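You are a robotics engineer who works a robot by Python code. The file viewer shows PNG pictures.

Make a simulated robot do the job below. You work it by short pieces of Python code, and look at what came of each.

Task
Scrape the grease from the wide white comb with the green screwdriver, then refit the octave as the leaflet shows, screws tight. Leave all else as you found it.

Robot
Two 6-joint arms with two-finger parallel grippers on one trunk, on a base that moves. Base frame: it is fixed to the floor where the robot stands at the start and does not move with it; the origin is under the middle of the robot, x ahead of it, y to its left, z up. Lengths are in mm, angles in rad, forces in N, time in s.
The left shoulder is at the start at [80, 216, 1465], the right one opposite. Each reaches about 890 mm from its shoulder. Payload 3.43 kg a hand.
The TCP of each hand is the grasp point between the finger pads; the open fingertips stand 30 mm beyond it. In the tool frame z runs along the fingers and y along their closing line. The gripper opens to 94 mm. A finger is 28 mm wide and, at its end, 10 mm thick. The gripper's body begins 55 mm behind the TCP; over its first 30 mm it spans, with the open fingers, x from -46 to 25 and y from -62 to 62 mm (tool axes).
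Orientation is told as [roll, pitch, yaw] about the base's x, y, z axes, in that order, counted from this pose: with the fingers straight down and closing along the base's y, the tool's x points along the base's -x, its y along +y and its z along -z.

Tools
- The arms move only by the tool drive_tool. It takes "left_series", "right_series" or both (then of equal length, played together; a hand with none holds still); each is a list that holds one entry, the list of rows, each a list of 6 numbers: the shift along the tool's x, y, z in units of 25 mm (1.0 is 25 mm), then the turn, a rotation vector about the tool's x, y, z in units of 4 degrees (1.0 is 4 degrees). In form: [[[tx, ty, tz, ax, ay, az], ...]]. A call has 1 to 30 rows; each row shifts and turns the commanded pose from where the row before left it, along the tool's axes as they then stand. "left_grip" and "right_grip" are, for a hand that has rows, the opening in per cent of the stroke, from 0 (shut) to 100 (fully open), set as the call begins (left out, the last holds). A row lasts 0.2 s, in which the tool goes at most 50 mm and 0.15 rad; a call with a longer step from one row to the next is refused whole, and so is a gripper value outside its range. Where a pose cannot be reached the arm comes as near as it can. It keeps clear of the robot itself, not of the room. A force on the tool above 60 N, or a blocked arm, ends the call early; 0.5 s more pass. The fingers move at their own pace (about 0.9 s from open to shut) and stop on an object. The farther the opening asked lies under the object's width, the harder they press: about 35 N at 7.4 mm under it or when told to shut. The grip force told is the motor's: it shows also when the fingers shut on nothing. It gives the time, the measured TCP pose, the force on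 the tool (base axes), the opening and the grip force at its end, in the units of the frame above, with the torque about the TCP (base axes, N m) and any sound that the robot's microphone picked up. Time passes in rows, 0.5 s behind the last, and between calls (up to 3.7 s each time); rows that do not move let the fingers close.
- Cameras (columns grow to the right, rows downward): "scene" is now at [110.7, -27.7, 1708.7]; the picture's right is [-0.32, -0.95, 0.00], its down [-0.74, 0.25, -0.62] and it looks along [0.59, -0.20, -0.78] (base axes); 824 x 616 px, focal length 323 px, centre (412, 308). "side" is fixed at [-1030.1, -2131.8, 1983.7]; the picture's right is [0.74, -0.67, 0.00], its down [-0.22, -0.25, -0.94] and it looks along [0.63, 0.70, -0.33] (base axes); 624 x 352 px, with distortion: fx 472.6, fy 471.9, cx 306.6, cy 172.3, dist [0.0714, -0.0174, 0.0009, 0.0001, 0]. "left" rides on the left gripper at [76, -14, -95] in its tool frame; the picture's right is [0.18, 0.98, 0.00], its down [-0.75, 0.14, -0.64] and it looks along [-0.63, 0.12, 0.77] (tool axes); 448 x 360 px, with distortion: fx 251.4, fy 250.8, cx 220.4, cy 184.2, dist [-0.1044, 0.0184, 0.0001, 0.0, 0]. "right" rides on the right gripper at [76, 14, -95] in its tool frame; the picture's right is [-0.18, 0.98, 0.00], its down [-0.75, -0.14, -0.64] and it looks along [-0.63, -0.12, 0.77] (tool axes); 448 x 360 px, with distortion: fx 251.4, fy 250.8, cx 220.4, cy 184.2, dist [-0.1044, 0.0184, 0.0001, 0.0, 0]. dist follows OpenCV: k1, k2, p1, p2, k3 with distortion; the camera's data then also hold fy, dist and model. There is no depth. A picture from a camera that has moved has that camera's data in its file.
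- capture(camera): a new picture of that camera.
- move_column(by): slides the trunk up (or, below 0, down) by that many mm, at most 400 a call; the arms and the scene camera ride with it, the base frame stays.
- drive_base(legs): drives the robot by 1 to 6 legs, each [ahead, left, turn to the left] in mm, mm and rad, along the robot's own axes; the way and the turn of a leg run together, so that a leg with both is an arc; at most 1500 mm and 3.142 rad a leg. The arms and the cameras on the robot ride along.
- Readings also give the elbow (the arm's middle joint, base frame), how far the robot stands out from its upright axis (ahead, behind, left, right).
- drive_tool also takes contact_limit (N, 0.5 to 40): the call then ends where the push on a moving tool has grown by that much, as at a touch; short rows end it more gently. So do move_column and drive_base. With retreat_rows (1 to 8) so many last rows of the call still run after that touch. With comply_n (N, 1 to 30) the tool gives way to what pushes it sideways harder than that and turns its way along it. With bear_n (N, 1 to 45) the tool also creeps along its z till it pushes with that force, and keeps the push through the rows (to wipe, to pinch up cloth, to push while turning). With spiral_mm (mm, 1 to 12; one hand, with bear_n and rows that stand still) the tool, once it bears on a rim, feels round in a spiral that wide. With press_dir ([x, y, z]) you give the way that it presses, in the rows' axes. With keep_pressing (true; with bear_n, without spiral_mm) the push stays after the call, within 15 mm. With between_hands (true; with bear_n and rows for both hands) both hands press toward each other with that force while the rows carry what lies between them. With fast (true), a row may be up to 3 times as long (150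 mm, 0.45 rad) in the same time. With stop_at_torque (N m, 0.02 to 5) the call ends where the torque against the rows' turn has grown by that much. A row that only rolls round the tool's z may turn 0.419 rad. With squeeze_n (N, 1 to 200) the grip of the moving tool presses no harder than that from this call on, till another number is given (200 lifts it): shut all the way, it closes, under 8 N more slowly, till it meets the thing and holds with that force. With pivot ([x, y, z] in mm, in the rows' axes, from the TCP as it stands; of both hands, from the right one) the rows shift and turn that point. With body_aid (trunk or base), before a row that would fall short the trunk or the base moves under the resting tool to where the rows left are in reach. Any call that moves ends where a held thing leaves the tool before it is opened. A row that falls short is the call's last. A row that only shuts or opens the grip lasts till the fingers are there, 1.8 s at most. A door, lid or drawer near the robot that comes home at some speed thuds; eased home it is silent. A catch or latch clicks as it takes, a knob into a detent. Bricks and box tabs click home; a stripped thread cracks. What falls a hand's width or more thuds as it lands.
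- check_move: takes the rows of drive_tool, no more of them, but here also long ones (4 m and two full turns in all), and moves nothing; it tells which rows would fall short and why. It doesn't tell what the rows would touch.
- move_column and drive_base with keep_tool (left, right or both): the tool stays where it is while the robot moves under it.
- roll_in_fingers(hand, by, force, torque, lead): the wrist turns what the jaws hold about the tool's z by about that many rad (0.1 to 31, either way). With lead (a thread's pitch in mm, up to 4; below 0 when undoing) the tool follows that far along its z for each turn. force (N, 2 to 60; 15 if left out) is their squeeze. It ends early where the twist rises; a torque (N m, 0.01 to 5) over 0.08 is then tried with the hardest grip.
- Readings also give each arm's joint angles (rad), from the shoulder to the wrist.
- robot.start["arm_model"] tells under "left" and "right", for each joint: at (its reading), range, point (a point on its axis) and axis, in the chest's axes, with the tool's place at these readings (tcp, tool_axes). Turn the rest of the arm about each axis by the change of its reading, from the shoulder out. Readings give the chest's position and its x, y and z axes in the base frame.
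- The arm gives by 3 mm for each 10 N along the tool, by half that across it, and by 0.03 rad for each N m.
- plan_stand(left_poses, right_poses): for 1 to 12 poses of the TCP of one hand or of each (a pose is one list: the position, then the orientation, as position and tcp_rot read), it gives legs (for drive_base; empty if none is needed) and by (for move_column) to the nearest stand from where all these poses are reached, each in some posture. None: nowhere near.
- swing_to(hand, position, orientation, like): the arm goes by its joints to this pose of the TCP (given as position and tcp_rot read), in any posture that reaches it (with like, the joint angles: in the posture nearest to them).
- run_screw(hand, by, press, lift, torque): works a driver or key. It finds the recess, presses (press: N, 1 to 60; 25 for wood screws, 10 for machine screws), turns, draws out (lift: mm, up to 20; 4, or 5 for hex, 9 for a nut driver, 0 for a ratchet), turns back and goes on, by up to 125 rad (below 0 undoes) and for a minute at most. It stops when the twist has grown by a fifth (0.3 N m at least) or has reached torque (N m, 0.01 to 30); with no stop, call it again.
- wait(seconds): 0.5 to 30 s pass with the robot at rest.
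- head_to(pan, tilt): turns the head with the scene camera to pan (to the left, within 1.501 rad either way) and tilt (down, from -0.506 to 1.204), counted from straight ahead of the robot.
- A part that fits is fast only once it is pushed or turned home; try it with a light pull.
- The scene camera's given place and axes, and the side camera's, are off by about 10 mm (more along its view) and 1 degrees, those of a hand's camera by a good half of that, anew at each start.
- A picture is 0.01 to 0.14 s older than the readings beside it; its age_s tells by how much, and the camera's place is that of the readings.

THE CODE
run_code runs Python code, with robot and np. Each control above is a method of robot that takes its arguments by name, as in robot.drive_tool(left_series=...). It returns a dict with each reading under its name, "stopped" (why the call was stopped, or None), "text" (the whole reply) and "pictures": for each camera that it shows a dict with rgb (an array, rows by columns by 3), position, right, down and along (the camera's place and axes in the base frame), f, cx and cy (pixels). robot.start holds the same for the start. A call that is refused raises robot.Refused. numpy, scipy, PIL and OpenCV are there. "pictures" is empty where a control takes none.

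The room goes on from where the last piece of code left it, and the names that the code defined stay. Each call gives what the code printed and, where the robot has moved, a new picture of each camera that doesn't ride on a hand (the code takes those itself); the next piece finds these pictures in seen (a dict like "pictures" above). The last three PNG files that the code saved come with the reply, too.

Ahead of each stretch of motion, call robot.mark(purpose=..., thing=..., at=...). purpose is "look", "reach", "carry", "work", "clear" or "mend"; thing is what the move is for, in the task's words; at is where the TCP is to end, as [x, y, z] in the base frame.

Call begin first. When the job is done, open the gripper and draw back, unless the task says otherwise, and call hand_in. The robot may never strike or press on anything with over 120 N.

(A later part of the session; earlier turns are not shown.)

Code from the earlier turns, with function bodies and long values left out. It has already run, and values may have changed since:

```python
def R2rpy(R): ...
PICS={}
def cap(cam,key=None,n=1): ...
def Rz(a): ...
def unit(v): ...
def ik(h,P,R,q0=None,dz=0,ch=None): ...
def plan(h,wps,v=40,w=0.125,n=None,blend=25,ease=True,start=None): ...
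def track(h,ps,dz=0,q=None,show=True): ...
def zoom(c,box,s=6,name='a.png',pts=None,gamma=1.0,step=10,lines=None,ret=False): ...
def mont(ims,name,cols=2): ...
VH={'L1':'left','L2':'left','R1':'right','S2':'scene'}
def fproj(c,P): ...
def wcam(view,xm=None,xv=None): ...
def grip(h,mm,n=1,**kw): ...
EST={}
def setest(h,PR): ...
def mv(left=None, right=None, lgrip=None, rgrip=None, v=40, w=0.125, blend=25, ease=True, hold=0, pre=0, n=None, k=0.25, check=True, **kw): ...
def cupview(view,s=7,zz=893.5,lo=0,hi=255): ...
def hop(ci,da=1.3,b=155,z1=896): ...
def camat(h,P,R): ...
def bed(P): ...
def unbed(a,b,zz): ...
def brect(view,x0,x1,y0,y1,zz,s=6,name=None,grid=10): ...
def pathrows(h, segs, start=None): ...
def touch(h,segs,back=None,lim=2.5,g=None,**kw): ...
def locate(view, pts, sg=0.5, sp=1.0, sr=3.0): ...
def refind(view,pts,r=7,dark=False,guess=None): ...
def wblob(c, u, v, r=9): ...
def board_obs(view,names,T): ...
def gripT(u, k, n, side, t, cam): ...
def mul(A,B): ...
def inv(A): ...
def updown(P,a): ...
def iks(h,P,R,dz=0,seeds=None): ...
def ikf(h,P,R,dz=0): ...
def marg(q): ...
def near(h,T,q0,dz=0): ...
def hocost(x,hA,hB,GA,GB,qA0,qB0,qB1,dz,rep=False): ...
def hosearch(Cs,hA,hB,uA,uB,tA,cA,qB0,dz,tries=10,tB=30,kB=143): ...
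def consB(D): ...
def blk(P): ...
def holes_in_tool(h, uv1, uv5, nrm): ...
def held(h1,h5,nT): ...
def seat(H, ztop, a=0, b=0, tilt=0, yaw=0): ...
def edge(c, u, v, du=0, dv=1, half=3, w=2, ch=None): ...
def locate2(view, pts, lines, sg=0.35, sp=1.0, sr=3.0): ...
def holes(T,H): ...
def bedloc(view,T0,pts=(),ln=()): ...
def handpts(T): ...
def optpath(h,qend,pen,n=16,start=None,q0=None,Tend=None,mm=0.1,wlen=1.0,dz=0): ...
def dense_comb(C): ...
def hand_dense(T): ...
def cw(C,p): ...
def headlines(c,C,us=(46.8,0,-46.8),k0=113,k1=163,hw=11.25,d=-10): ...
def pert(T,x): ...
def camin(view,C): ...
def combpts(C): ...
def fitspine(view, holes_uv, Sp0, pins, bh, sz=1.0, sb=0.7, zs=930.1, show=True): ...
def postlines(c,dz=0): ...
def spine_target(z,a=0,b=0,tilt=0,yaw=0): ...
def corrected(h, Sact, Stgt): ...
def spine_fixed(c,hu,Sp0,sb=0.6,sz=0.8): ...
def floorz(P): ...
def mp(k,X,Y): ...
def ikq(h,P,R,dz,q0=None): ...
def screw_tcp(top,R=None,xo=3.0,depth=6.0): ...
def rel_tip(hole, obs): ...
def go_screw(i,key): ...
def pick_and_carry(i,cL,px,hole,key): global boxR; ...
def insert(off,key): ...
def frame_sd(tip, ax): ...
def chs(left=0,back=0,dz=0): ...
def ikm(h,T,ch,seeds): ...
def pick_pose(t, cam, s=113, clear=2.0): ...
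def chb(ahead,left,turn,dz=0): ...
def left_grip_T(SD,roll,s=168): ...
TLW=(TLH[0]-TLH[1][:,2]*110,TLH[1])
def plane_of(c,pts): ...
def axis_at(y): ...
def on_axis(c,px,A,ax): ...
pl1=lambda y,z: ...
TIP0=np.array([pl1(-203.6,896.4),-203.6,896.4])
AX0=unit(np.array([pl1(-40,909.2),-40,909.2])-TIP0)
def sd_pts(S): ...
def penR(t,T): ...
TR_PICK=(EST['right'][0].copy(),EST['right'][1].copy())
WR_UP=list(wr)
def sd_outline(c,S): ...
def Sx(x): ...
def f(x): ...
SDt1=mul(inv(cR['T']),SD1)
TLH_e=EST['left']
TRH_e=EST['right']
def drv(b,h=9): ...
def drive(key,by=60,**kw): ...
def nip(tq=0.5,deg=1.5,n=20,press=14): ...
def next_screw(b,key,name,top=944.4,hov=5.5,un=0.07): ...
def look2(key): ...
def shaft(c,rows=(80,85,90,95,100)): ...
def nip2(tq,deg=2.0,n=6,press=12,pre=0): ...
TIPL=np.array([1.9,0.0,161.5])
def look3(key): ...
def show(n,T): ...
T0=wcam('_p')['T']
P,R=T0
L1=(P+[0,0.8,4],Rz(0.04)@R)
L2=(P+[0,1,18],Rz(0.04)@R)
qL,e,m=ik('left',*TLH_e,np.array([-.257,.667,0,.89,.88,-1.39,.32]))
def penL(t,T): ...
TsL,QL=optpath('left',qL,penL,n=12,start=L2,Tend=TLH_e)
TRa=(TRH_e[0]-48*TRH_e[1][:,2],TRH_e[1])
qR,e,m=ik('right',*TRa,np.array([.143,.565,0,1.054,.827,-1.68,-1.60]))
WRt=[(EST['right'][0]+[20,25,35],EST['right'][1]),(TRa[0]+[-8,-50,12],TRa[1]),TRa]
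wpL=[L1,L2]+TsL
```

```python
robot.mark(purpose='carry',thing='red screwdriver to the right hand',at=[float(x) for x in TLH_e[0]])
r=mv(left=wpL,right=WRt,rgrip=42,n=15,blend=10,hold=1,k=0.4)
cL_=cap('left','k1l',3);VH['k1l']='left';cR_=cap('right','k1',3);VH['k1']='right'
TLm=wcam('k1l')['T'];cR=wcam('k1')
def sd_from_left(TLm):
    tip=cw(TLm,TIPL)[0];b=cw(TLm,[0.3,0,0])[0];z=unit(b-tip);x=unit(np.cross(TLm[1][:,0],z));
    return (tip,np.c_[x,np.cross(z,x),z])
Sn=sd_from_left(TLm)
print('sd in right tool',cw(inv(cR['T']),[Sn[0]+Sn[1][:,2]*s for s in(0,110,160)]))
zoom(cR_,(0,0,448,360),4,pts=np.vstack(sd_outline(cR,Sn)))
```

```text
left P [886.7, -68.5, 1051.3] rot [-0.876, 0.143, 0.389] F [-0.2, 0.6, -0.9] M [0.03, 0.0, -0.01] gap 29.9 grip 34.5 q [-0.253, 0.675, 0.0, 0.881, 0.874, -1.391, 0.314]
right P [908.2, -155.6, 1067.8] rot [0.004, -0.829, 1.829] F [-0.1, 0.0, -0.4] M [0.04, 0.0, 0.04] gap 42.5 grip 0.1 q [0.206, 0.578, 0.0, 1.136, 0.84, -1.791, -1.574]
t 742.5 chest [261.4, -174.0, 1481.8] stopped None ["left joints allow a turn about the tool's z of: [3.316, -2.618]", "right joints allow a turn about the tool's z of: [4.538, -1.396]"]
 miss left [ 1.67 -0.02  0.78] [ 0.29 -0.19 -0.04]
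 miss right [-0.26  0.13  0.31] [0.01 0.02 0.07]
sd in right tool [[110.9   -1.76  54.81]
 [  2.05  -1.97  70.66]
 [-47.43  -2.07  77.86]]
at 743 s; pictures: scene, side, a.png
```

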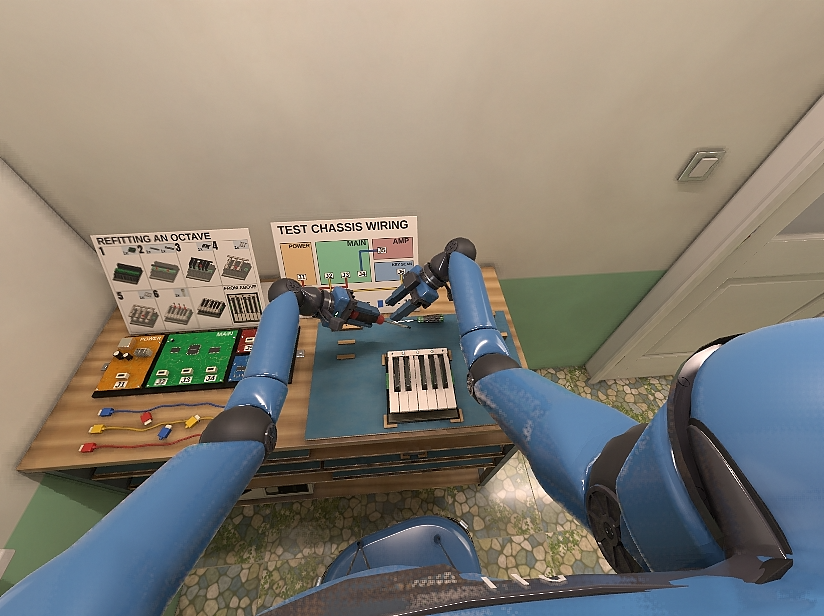

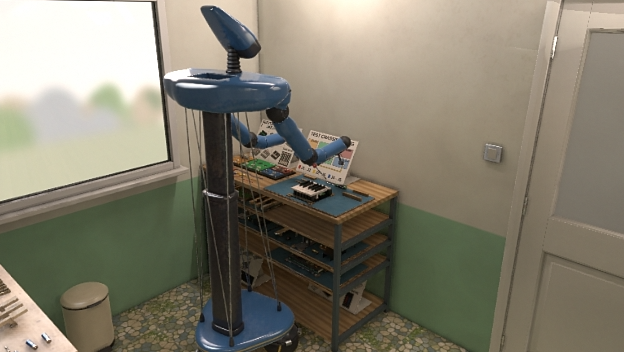

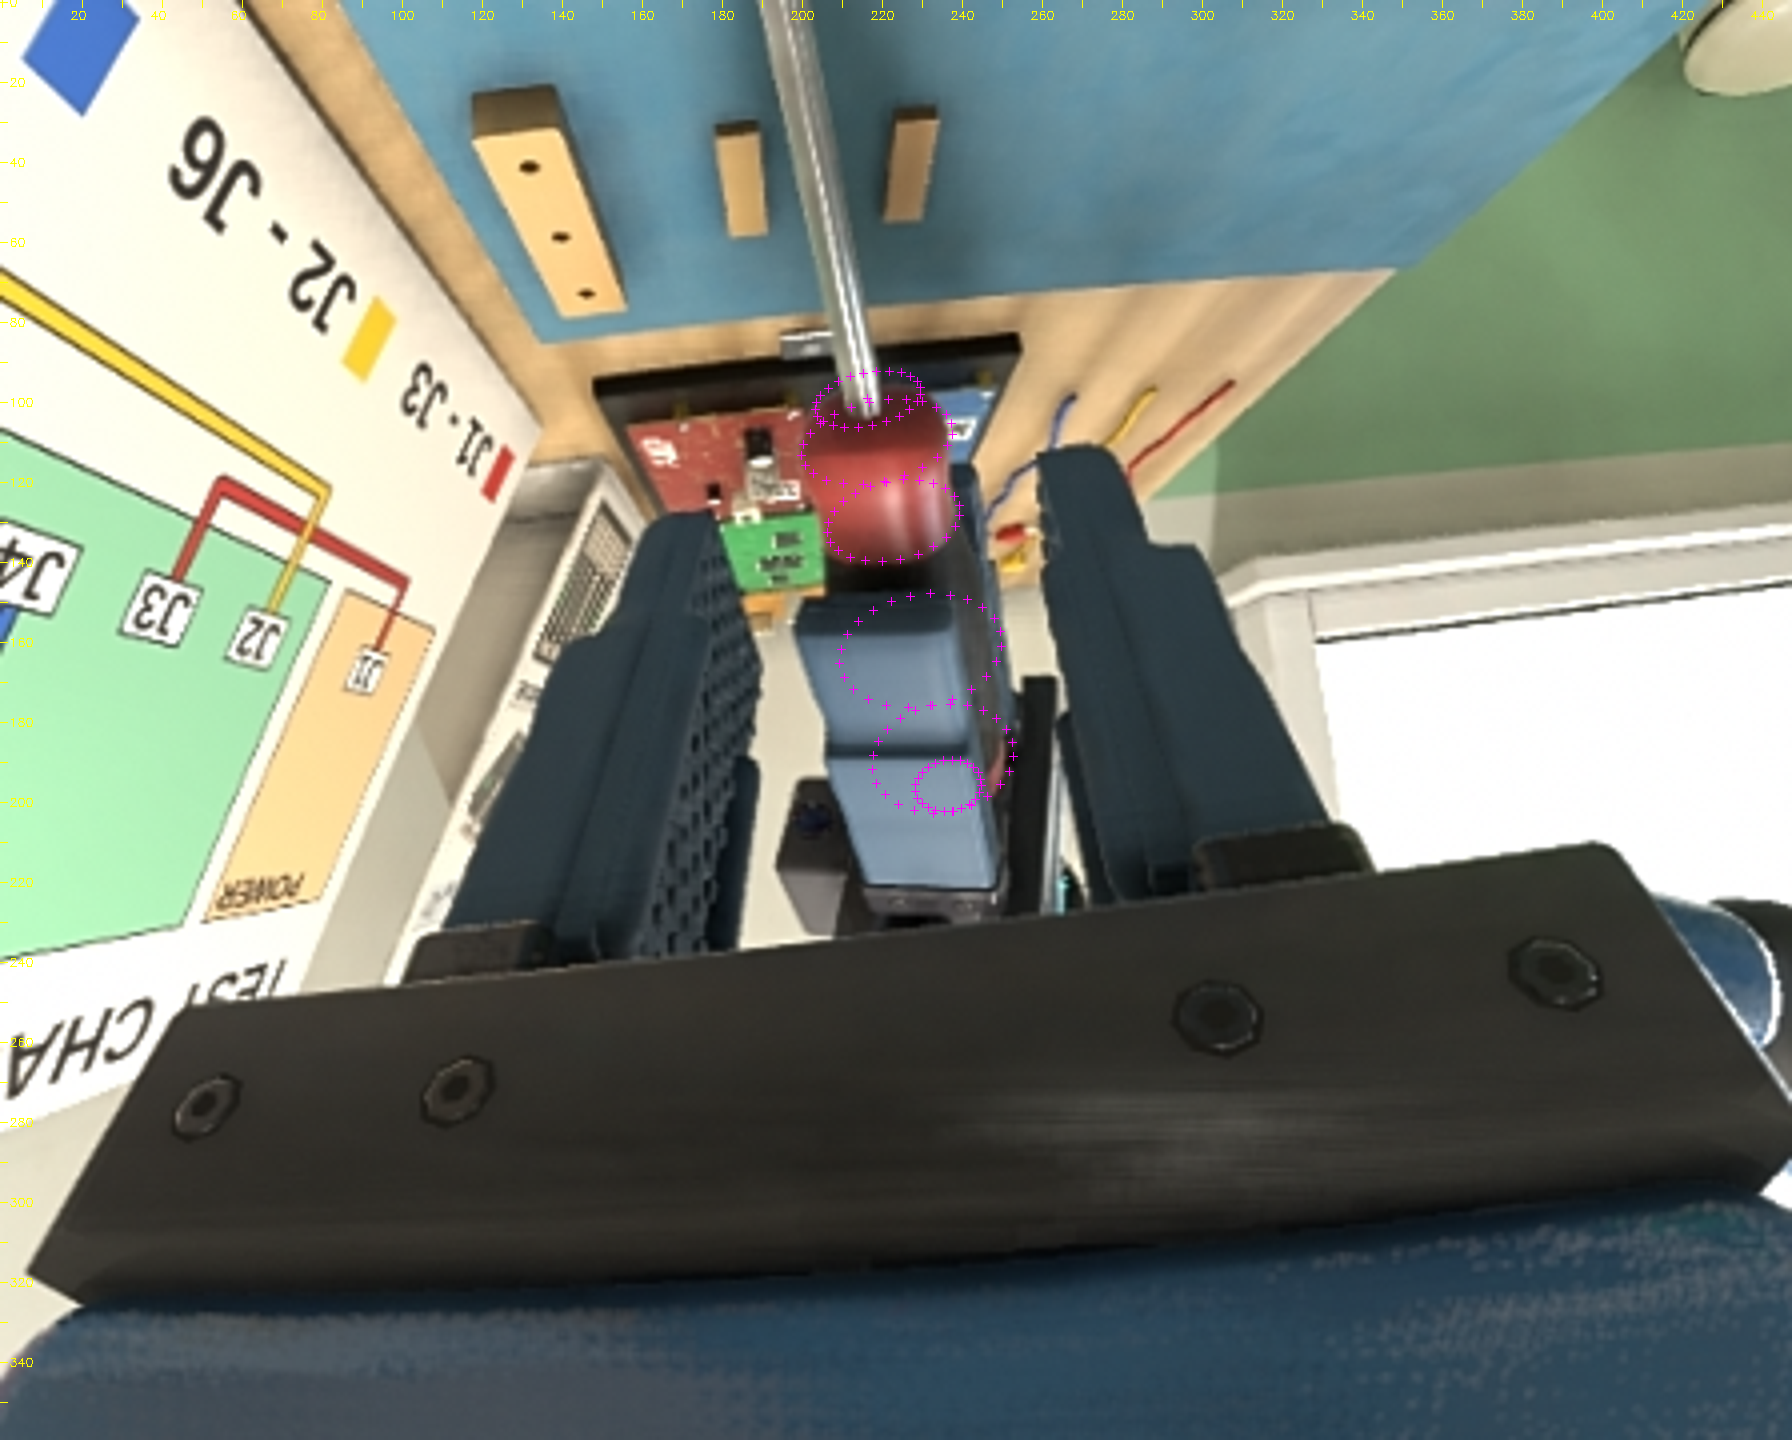

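```python
P,R=EST['right'];Pm,Rm=cR['T']
tg=Pm+Rm@np.array([0.5,-2.0,48.3])
robot.mark(purpose='reach',thing='red screwdriver',at=[float(x) for x in tg])
r=mv(right=[(P+(tg-Pm),R)],v=16,hold=0,k=0.3)
cR_=cap('right','k2',3);VH['k2']='right';cR=wcam('k2');cap('left','k2l');VH['k2l']='left';TLm=wcam('k2l')['T'];Sn=sd_from_left(TLm)
print('sd in right tool',cw(inv(cR['T']),[Sn[0]+Sn[1][:,2]*s for s in(0,110,160)]))
zoom(cR_,(100,20,360,260),6,pts=np.vstack(sd_outline(cR,Sn)))
```

```text
right P [901.2, -120.5, 1033.8] rot [0.005, -0.828, 1.832] F [0.2, -0.6, 0.0] M [0.02, -0.01, -0.05] gap 42.5 grip 0.1 q [0.141, 0.571, 0.0, 1.044, 0.829, -1.676, -1.606]
t 744.1 chest [261.4, -173.8, 1481.8] stopped None ["right joints allow a turn about the tool's z of: [4.538, -1.396]"]
 miss right [ 0.13  0.63 -0.79] [-0.06  0.04  0.25]
sd in right tool [[109.78   0.46   5.61]
 [  0.91   0.03  21.3 ]
 [-48.58  -0.16  28.43]]
at 744 s; pictures: scene, side, a.png
```

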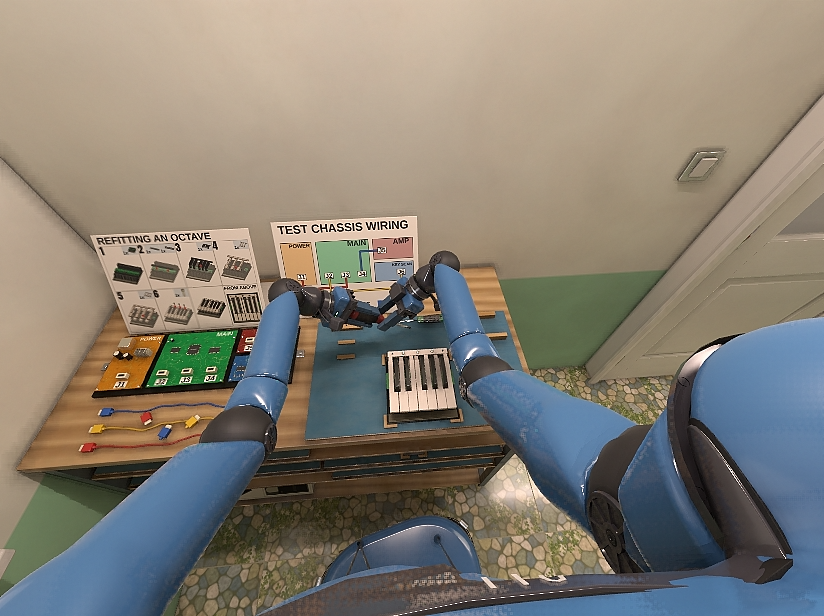

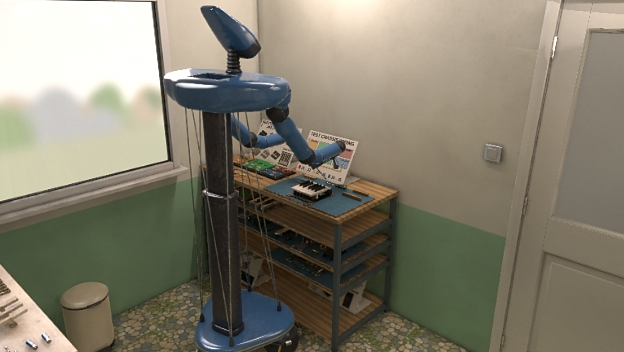

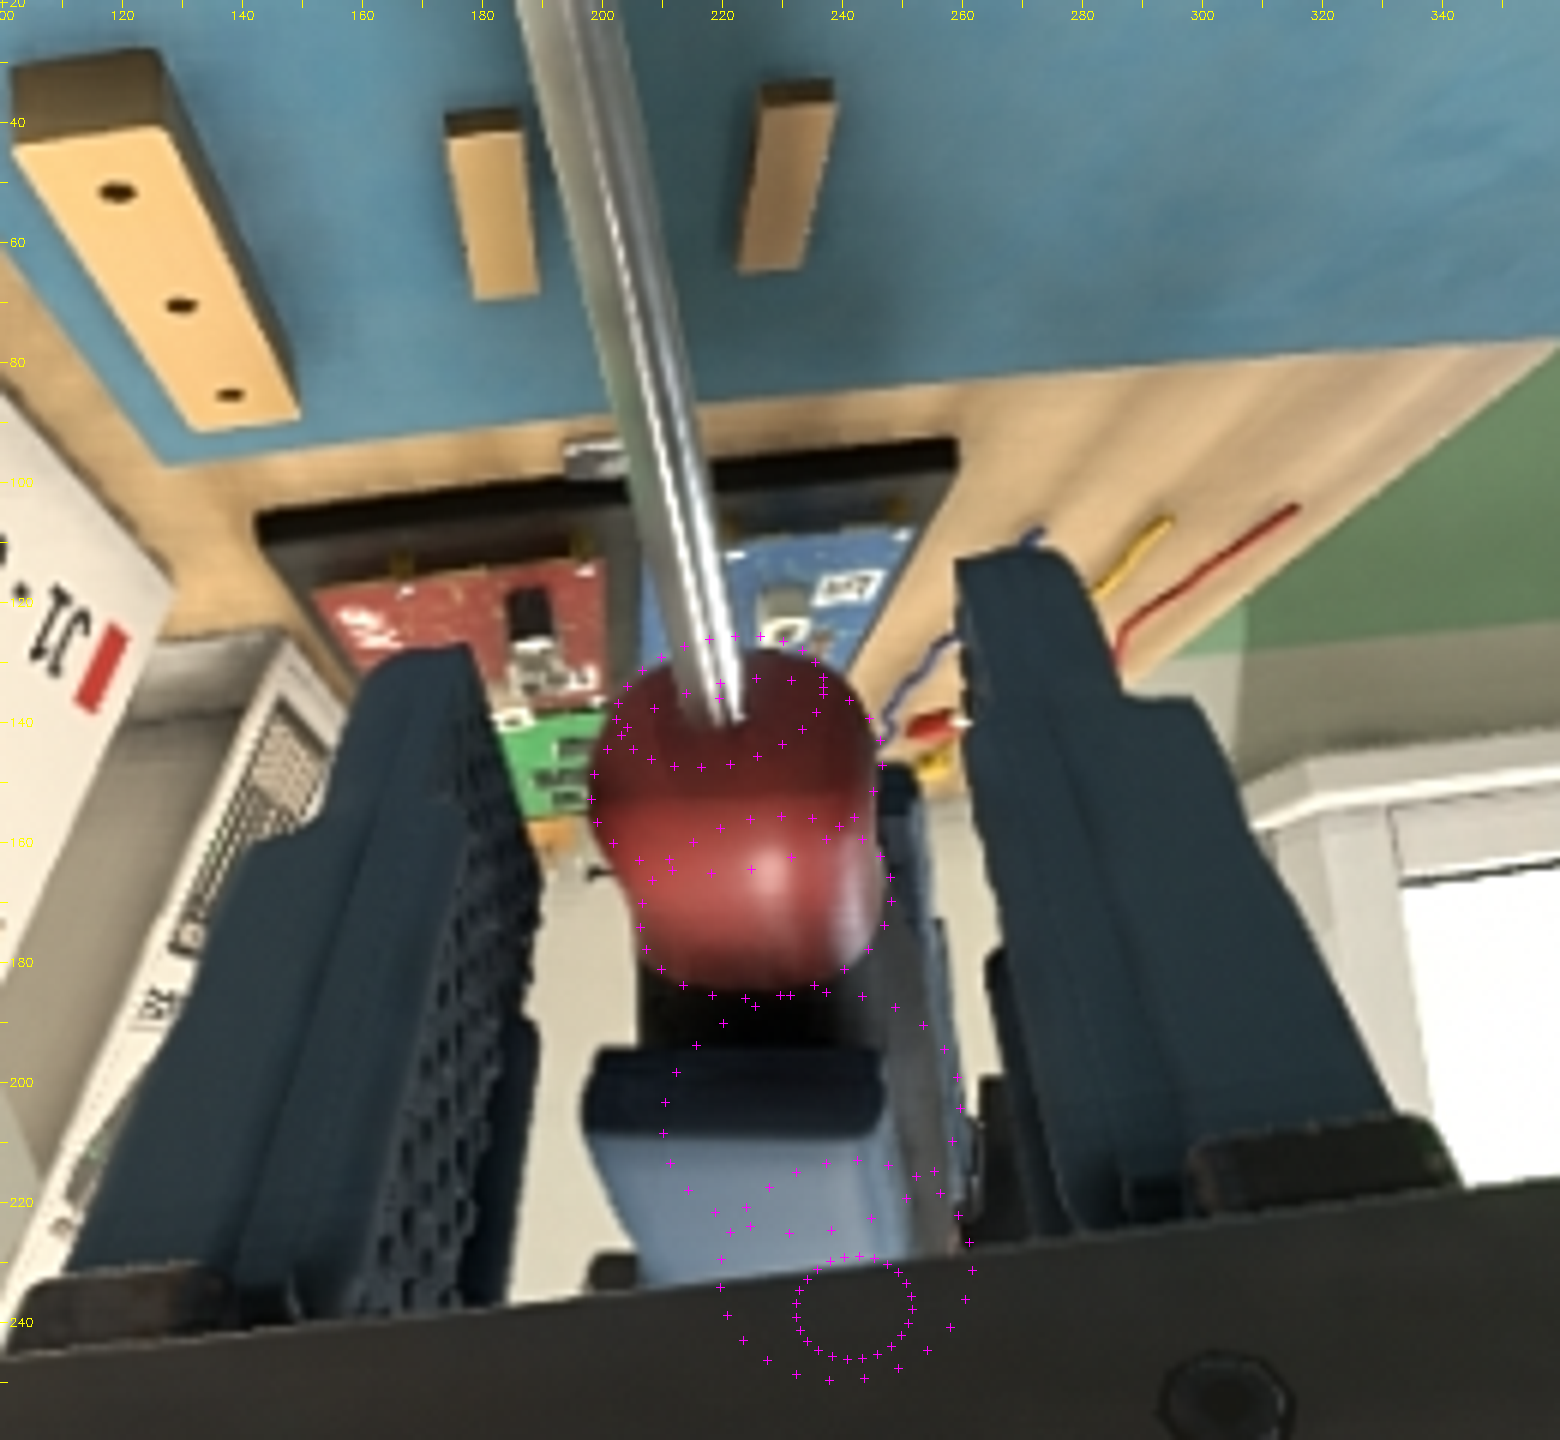

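```python
r=grip('right',0,squeeze_n=200)
print(r['left_wrist_force'],r['left_moment'])
if 23<r['right_finger_gap']<29 and r['right_grasp_force']>25:
    robot.mark(purpose='clear',thing='red screwdriver (left hand lets go)',at=[float(x) for x in TLW[0]])
    r=grip('left',48)
    print(r['right_wrist_force'],r['right_moment'],r['right_finger_gap'])
cR_=cap('right','k3',3);VH['k3']='right';cR=wcam('k3');cL_=cap('left','k3l');VH['k3l']='left'
Sr=mul(inv(wcam('k2')['T']),Sn)
mont([zoom(cR_,(100,20,360,260),4,pts=np.vstack(sd_outline(cR,mul(cR['T'],Sr))),ret=True),zoom(cL_,(110,20,340,260),4,ret=True)],'a.png')
```

```text
right P [901.4, -120.3, 1033.6] rot [0.005, -0.83, 1.828] F [0.4, 0.6, -0.3] M [0.02, 0.0, 0.01] gap 26.7 grip 35.0 q [0.141, 0.572, 0.0, 1.04, 0.829, -1.676, -1.607]
t 745.1 chest [261.5, -173.8, 1481.8] stopped None ['left_mean force: [0.2, 0.02, -1.06]', 'right_mean force: [0.09, -0.03, -0.02]', "right joints allow a turn about the tool's z of: [4.538, -1.396]"]
[0.3, -0.2, -1.2] [0.03, 0.02, -0.01]
left P [886.5, -67.6, 1049.0] rot [-0.882, 0.147, 0.384] F [0.2, 1.3, -1.0] M [-0.02, -0.01, 0.05] gap 47.7 grip 0.1 q [-0.251, 0.675, 0.0, 0.876, 0.883, -1.391, 0.311]
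t 746.3 chest [261.5, -173.7, 1481.8] stopped None ['left_mean force: [0.1, -0.12, -0.25]', 'right_mean force: [-0.1, 0.0, -0.09]', "left joints allow a turn about the tool's z of: [3.316, -2.618]"]
[0.1, -1.0, 0.4] [0.0, -0.01, 0.01] 26.7
at 746 s; pictures: scene, side
```

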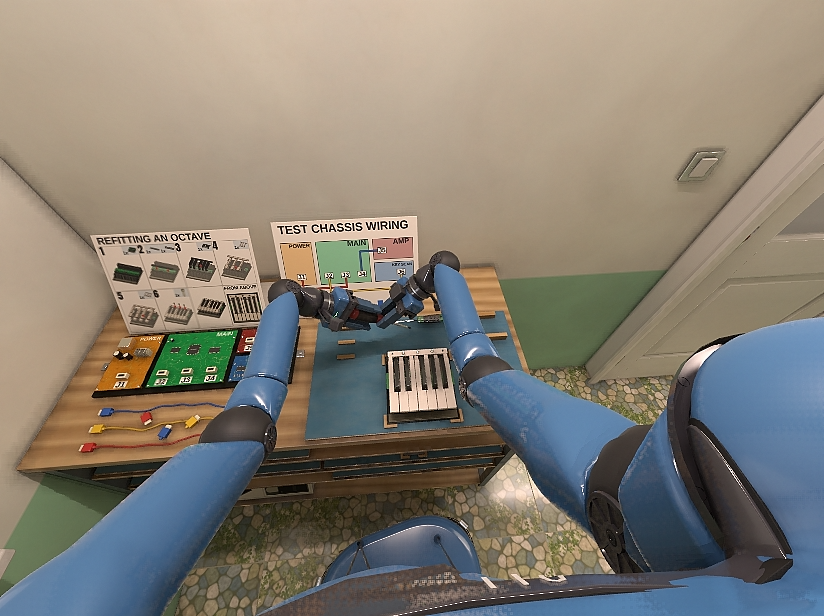

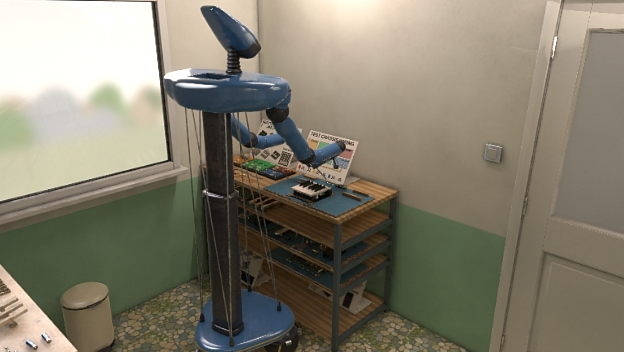

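```python
P,R=EST['left'];zl=R[:,2]
A=P-80*zl;B=np.array([760.,95.,1165.])
robot.mark(purpose='clear',thing='red screwdriver (left hand draws back)',at=[float(x) for x in B])
wp=[(A,R),(B,R)]
rows,ps=plan('left',wp,34,0.125,None,20,True,EST['left']);track('left',ps)
r=mv(left=wp,v=34,blend=20)
cR_=cap('right','k4',3);VH['k4']='right';cR=wcam('k4');cL_=cap('left','k4l',3);VH['k4l']='left';cLk=wcam('k4l')
Sw=mul(cR['T'],Sr)
zoom(cR_,(100,20,360,260),4,pts=np.vstack(sd_outline(cR,Sw)),name='a.png');zoom(cL_,(0,0,448,360),3,pts=np.vstack(sd_outline(cLk,Sw)),name='b.png')
print(r['right_finger_gap'],Sr[0],Sr[1][:,2],SDt1[0],SDt1[1][:,2])
```

```text
left rows 9 ik err 0.0 margin 0.02 dq 0.12 q [ 0.11  0.45  0.    1.64  1.   -1.99  0.53]
left P [760.4, 96.0, 1163.2] rot [-0.882, 0.145, 0.386] F [0.1, -0.3, -0.3] M [0.0, -0.01, -0.01] gap 47.7 grip 0.2 q [0.106, 0.443, 0.0, 1.635, 1.0, -1.983, 0.524]
t 748.5 chest [261.7, -170.7, 1482.6] stopped None ["left joints allow a turn about the tool's z of: [3.491, -2.443]"]
 miss left [ 0.4  1.  -1.8] [-0.19 -0.13 -0.15]
26.7 [109.78   0.46   5.61] [-0.99 -0.    0.14] [110.39  -0.54   6.49] [-0.99  0.01  0.14]
at 748 s; pictures: scene, side, a.png, b.png
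```

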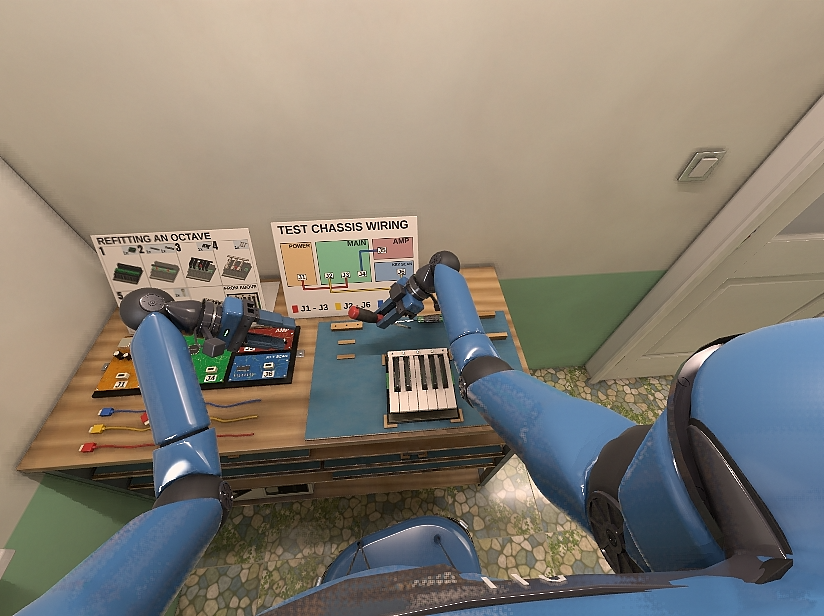

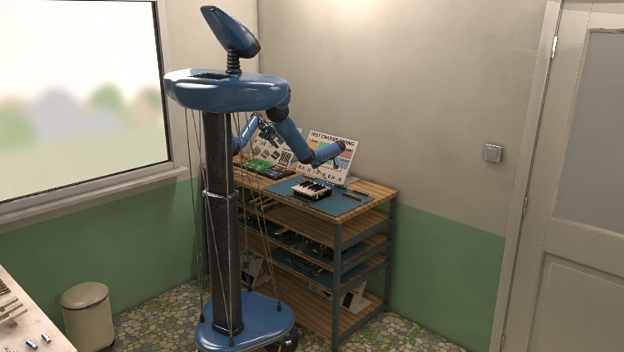

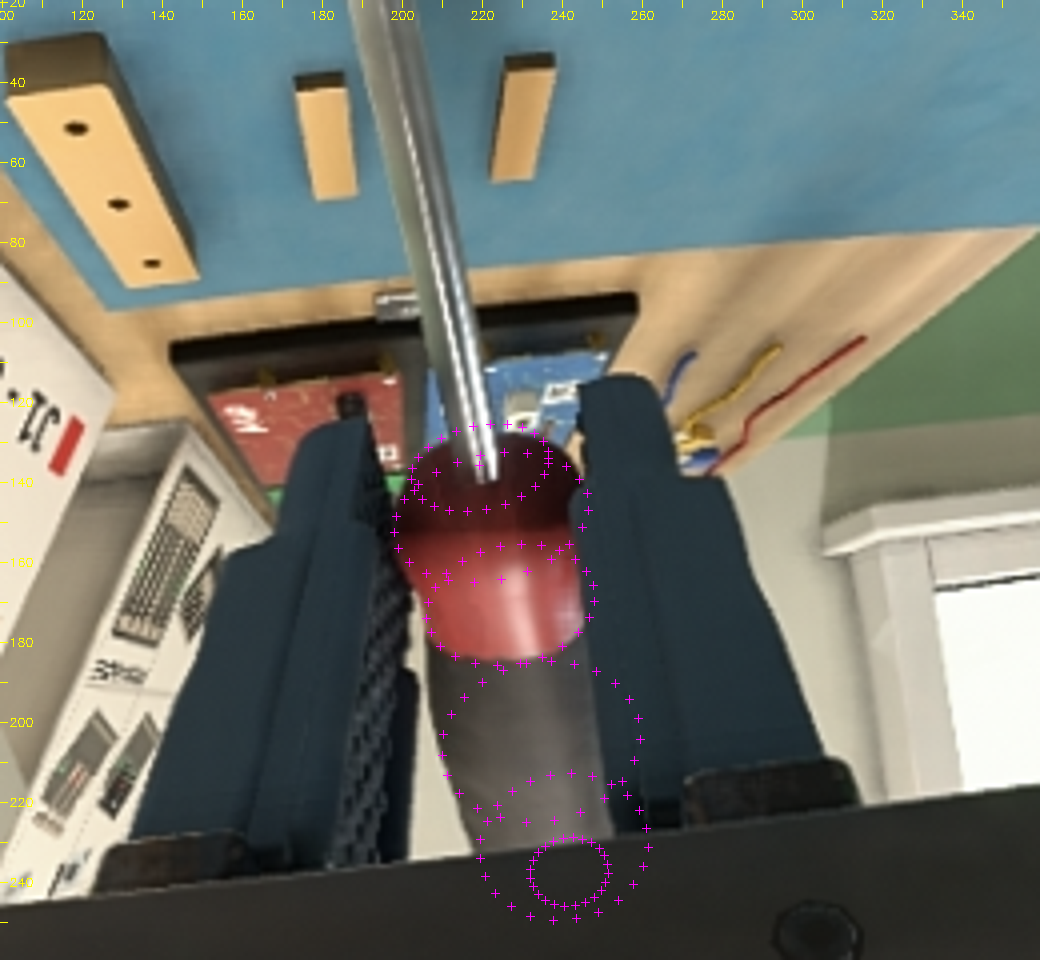

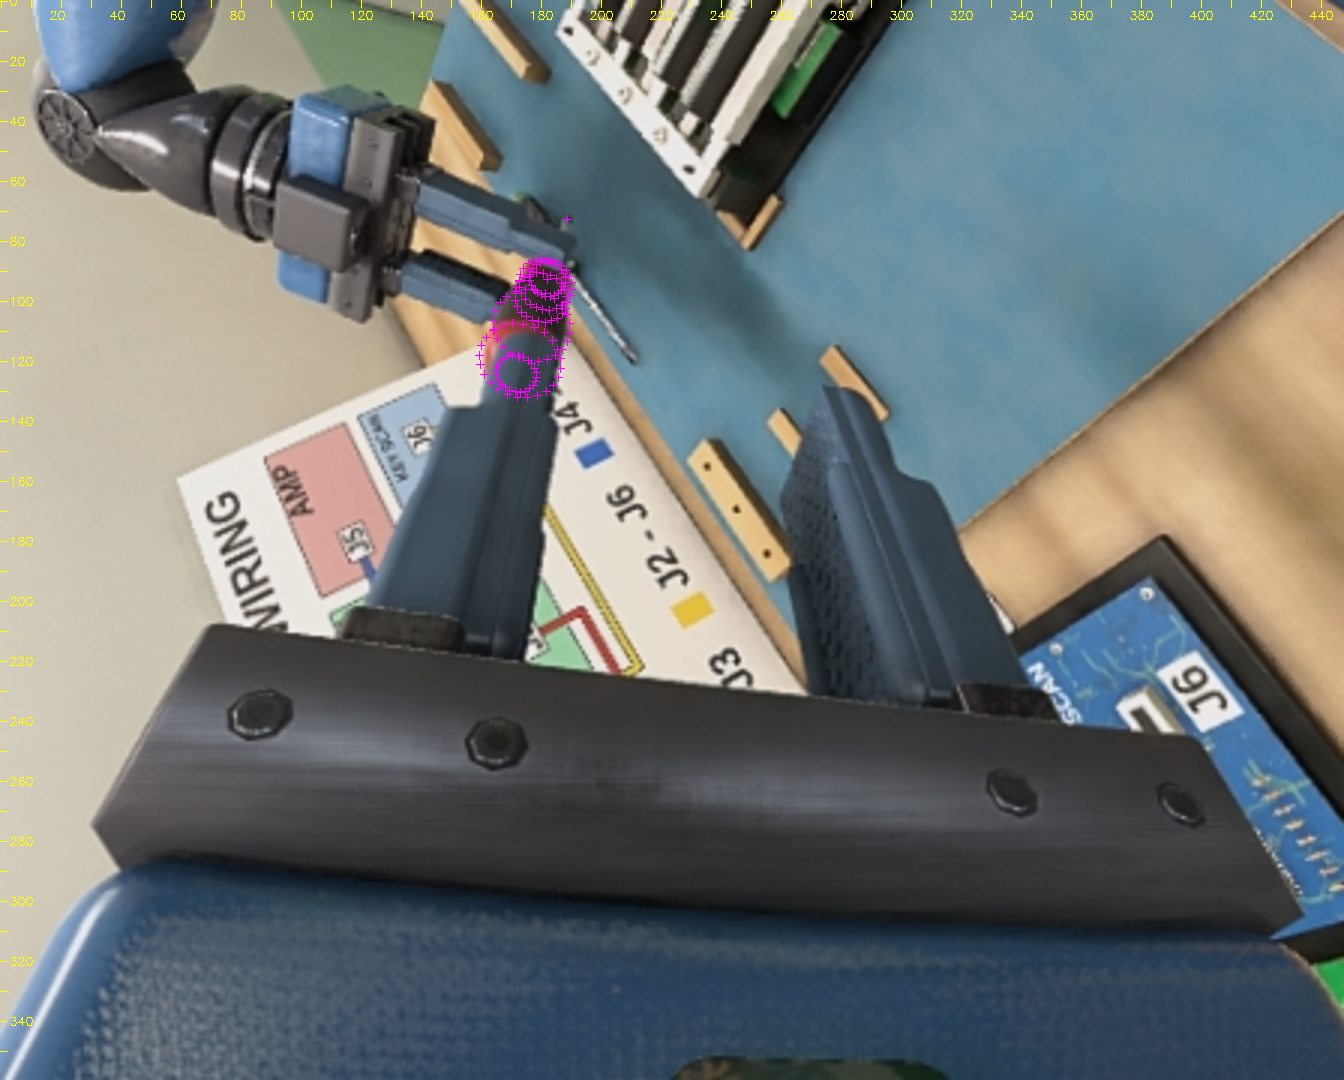

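```python
wp=list(reversed(WR_UP[:-1]))+[(TR_PICK[0]+[0,0,7],TR_PICK[1])]
rows,ps=plan('right',wp,20,0.11,None,8,True,EST['right']);track('right',ps);track('right',ps+[(TR_PICK[0]+[0,0,-3],TR_PICK[1])])
for T in ps:
    S=mul(T,Sr);print(np.round(T[0]),'tip',np.round(S[0],1),'end',np.round(S[0]+200*S[1][:,2],1))
S=mul(TR_PICK,Sr);print('at pick',S[0],S[0]+160*S[1][:,2],'orig',TIP0,TIP0+160*np.array(AX0))
robot.mark(purpose='carry',thing='red screwdriver back to its place',at=[float(x) for x in TR_PICK[0]])
r=mv(right=wp,v=20,w=0.11,blend=8,hold=2,k=0.4)
cR_=cap('right','k5',3);VH['k5']='right';cR=wcam('k5');cL_=cap('left','k5l',3);VH['k5l']='left';cLk=wcam('k5l')
Sw=mul(cR['T'],Sr);print('tip',Sw[0],'handle',Sw[0]+160*Sw[1][:,2])
zoom(cR_,(0,0,448,360),3,pts=np.vstack(sd_outline(cR,Sw)),name='a.png');zoom(cL_,(130,20,300,180),7,pts=fproj(cLk,[Sw[0],Sw[0]+206*Sw[1][:,2]]),name='b.png')
```

```text
right rows 9 ik err 0.0 margin 0.33 dq 0.11 q [-0.08  0.71  0.    0.67  0.21 -1.33 -1.37]
right rows 10 ik err 0.0 margin 0.33 dq 0.11 q [-0.08  0.73  0.    0.59  0.21 -1.27 -1.38]
[ 901. -119. 1030.] tip [ 918.9 -191.9  949.9] end [ 880.2  -34.7 1067.3]
[ 905. -116. 1022.] tip [ 922.9 -196.6  950.2] end [ 884.4  -27.5 1049.8]
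[ 909. -112. 1013.] tip [ 927.2 -200.1  950.3] end [ 889.5  -21.  1031. ]
[ 912. -108. 1003.] tip [ 930.  -203.1  950.2] end [ 893.8  -16.  1011. ]
[ 915. -106.  991.] tip [ 932.1 -205.5  949. ] end [897.5 -12.6 989.2]
[ 918. -102.  974.] tip [ 934.6 -205.9  941.3] end [901.9  -9.8 963. ]
[921. -99. 955.] tip [ 936.4 -204.3  926.1] end [905.7  -7.2 940.3]
[922. -97. 939.] tip [ 936.7 -202.7  911.3] end [908.5  -5.1 924.3]
[922. -97. 933.] tip [ 936.5 -201.9  904.4] end [909.8  -4.1 917.6]
at pick [ 936.52 -201.91  897.39] [915.12 -43.7  907.97] orig [ 938.03 -203.6   896.4 ] [915.83 -45.63 908.76]
right P [921.3, -96.0, 932.4] rot [-0.001, -0.214, 1.706] F [-0.1, -0.3, 0.0] M [0.0, -0.02, 0.0] gap 26.7 grip 35.3 q [-0.084, 0.703, 0.0, 0.677, 0.213, -1.33, -1.363]
t 750.7 chest [261.9, -170.9, 1482.6] stopped None ['left_mean force: [0.15, -0.57, -0.24]', 'right_mean force: [-0.04, -0.05, 0.25]', "right joints allow a turn about the tool's z of: [4.363, -1.571]"]
 miss right [-1.02  0.64 -0.29] [ 0.27 -0.02 -0.19]
tip [ 935.56 -202.44  904.05] handle [914.73 -44.21 915.43]
at 751 s; pictures: scene, side, a.png, b.png
```

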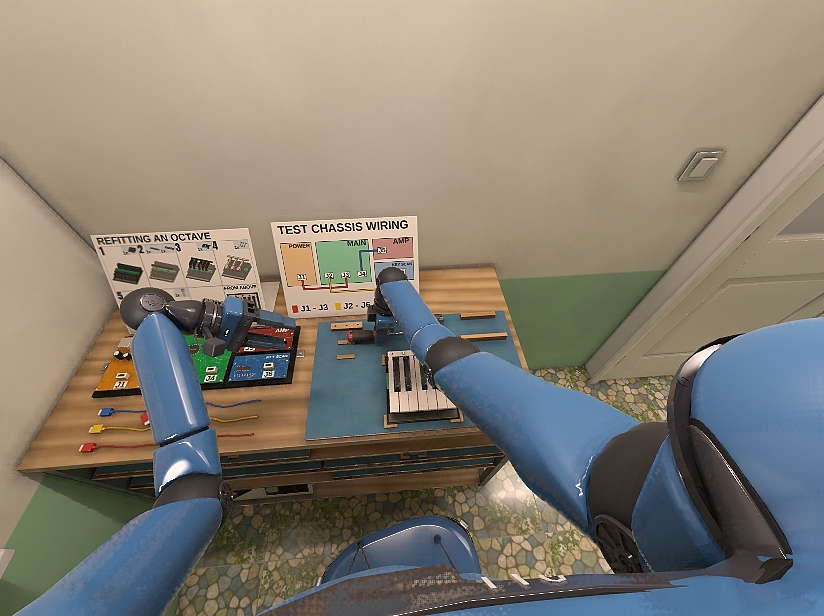

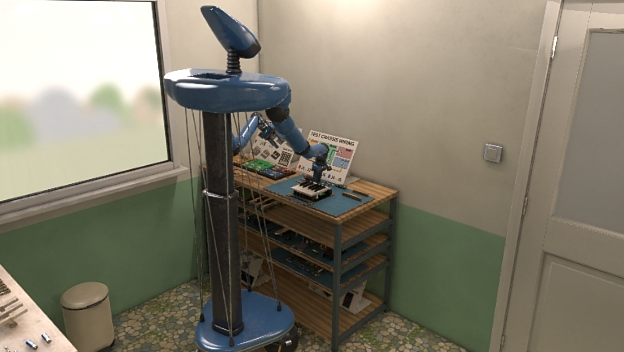

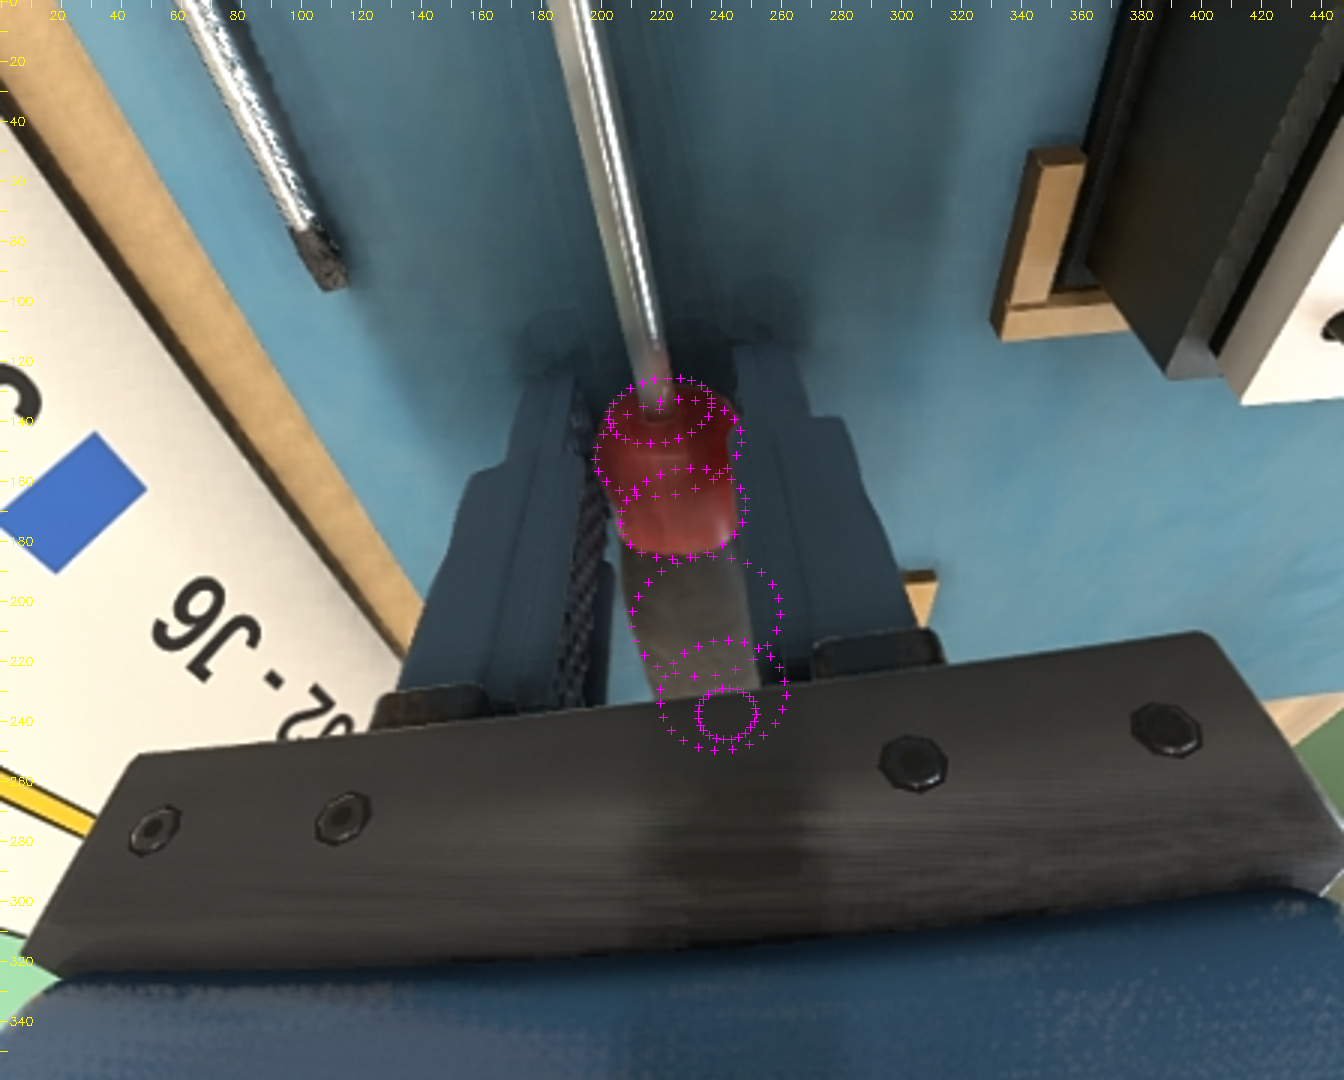

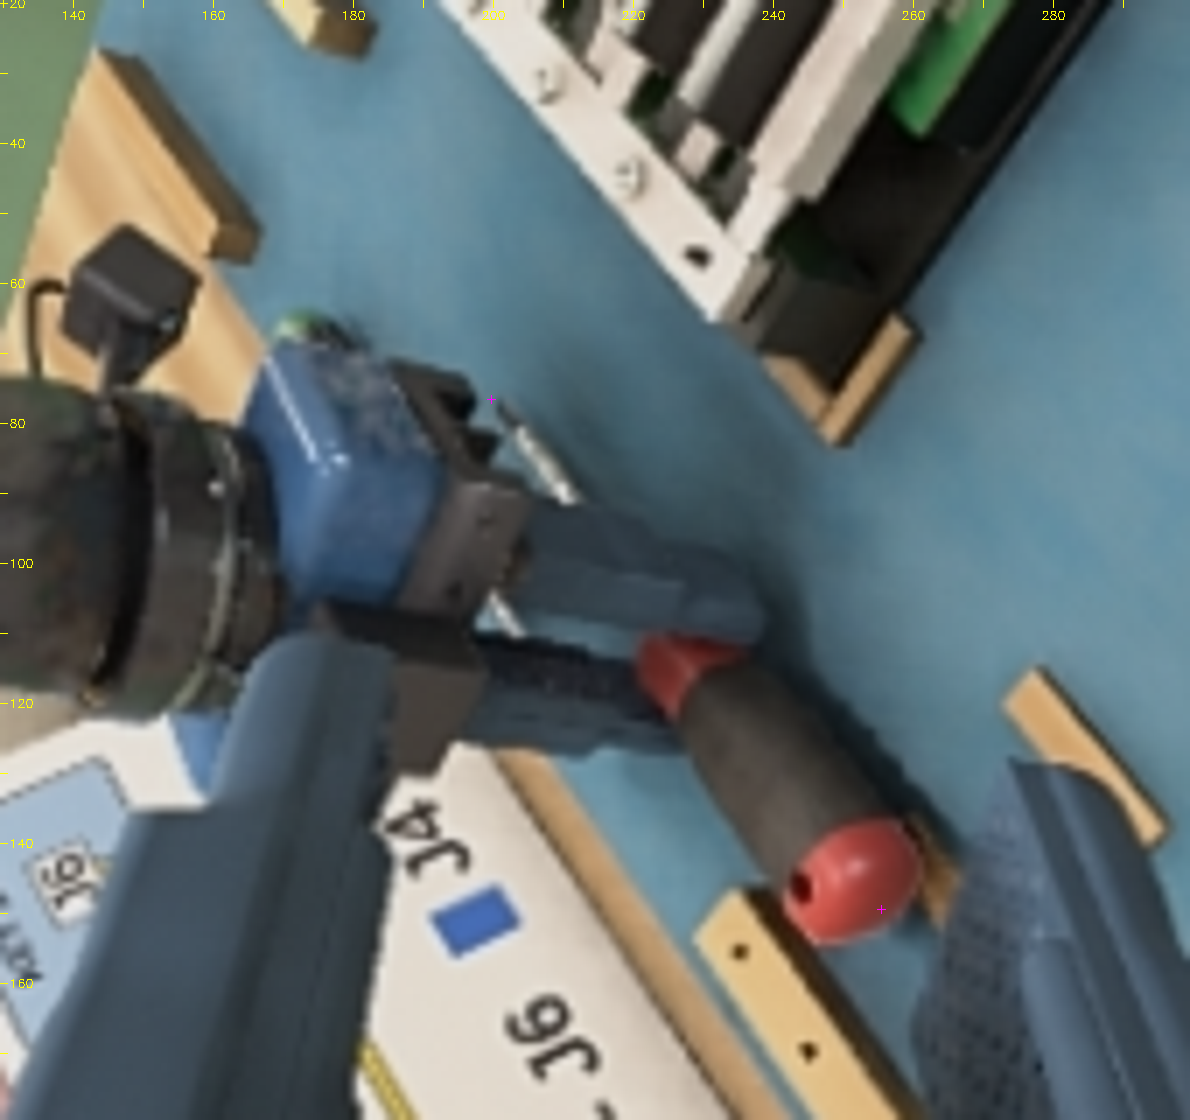

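```python
s0=dict(robot.start['pictures']['scene']);s1=cap('scene','s10',3)
def sproj(c,P):
    P=np.atleast_2d(P)-np.array(c['position']);return np.c_[c['cx']+c['f']*(P@c['right'])/(P@c['along']),c['cy']+c['f']*(P@c['down'])/(P@c['along'])]
o=[]
for c in(s0,s1):
    u,v=sproj(c,[920,-70,900])[0];o.append(zoom(c,(u-55,v-35,u+55,v+35),8,ret=True,pts=sproj(c,[TIP0,TIP0+206*np.array(AX0)])))
mont(o,'a.png')
print([k for k in PICS][-75:])
```

```text
['d7', 'e1', 'e1r', 'e2', 'e2r', 'e3', 'e3r', 'e4', 'e4r', 'e5', 'e5r', '_p', 'f1', 'f1r', 'f2', 'f2r', 'f3', 'f3r', 'f4', 'f4r', 'f5', 'f5r', 'S19', 'm9', 'm9r', 's9', 'm10', 'm10r', 'g1', 'g1r', 'g2', 'g2r', 'g3', 'g3r', 'g4', 'g4r', 'g5', 'g5r', 'g6', 'g6r', 'g7', 'g7r', 'g8', 'g8r', 'g9', 'g9r', 'g10', 'g10r', 'g11', 'g11r', 'h1', 'h1r', 'h2', 'h2r', 'h3', 'h3r', 'h4', 'h4r', 'h5', 'h5r', 'h6', 'h6r', 'h7', 'h7r', 'k1l', 'k1', 'k2', 'k2l', 'k3', 'k3l', 'k4', 'k4l', 'k5', 'k5l', 's10']
at 751 s; pictures: a.png
```

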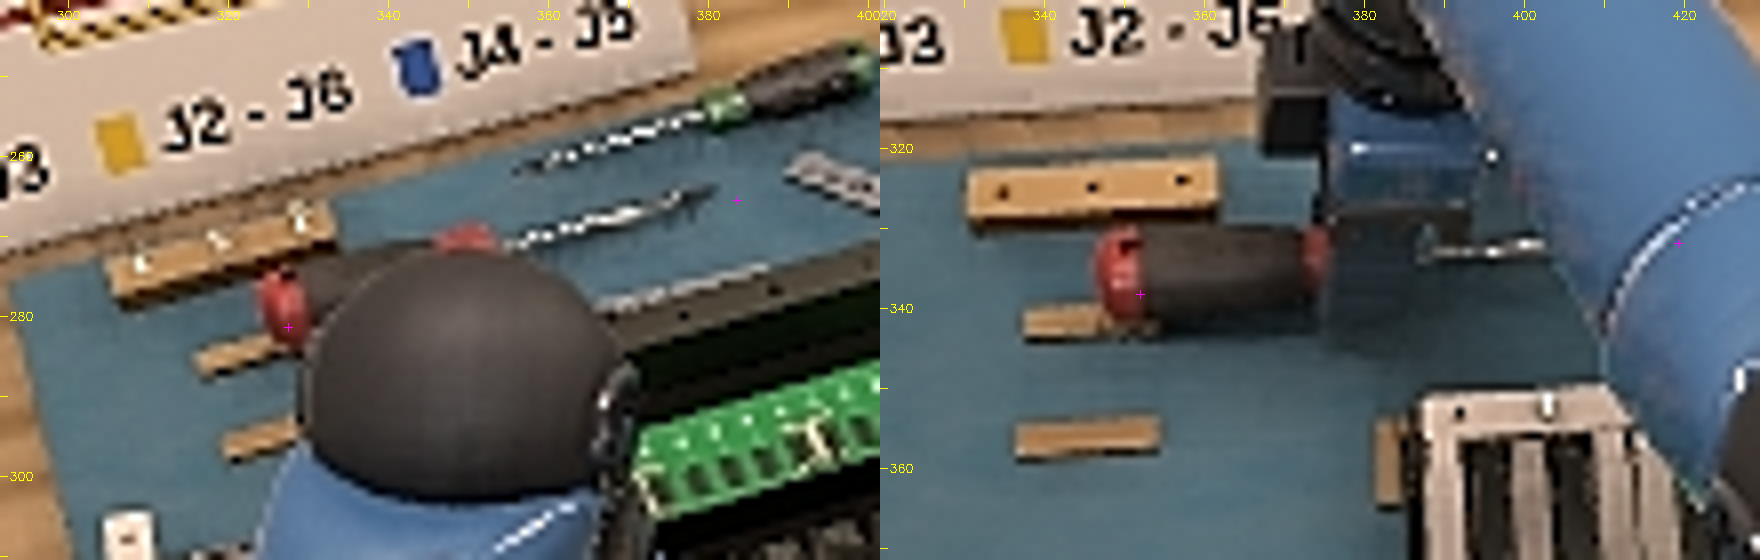

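```python
P,R=EST['right']
tg=np.array([P[0]+3.0,P[1]-1.5,TR_PICK[0][2]-0.8])
r=touch('right',[(np.array([tg[0],tg[1],P[2]-3]),R,5),(tg,R,2.2)],lim=3)
cR_=cap('right','k6',3);VH['k6']='right';cR=wcam('k6');cL_=cap('left','k6l',3);VH['k6l']='left';cLk=wcam('k6l')
Sw=mul(cR['T'],Sr);print('tip',Sw[0],'handle',Sw[0]+160*Sw[1][:,2])
zoom(cL_,(170,50,300,180),8,name='b.png')
```

```text
right P [925.2, -98.2, 925.5] rot [-0.002, -0.214, 1.703] F [-1.7, 0.0, 0.1] M [0.06, 0.03, 0.01] gap 26.7 grip 35.0 q [-0.08, 0.74, 0.0, 0.59, 0.216, -1.279, -1.379]
t 751.7 chest [261.7, -170.9, 1482.6] stopped None ["right joints allow a turn about the tool's z of: [4.363, -1.571]"]
 miss [ 0.29 -0.32  0.61] [ 0.17 -0.07 -0.3 ]
tip [ 939.26 -203.85  896.82] handle [918.55 -45.6  908.1 ]
at 752 s; pictures: scene, side, b.png
```

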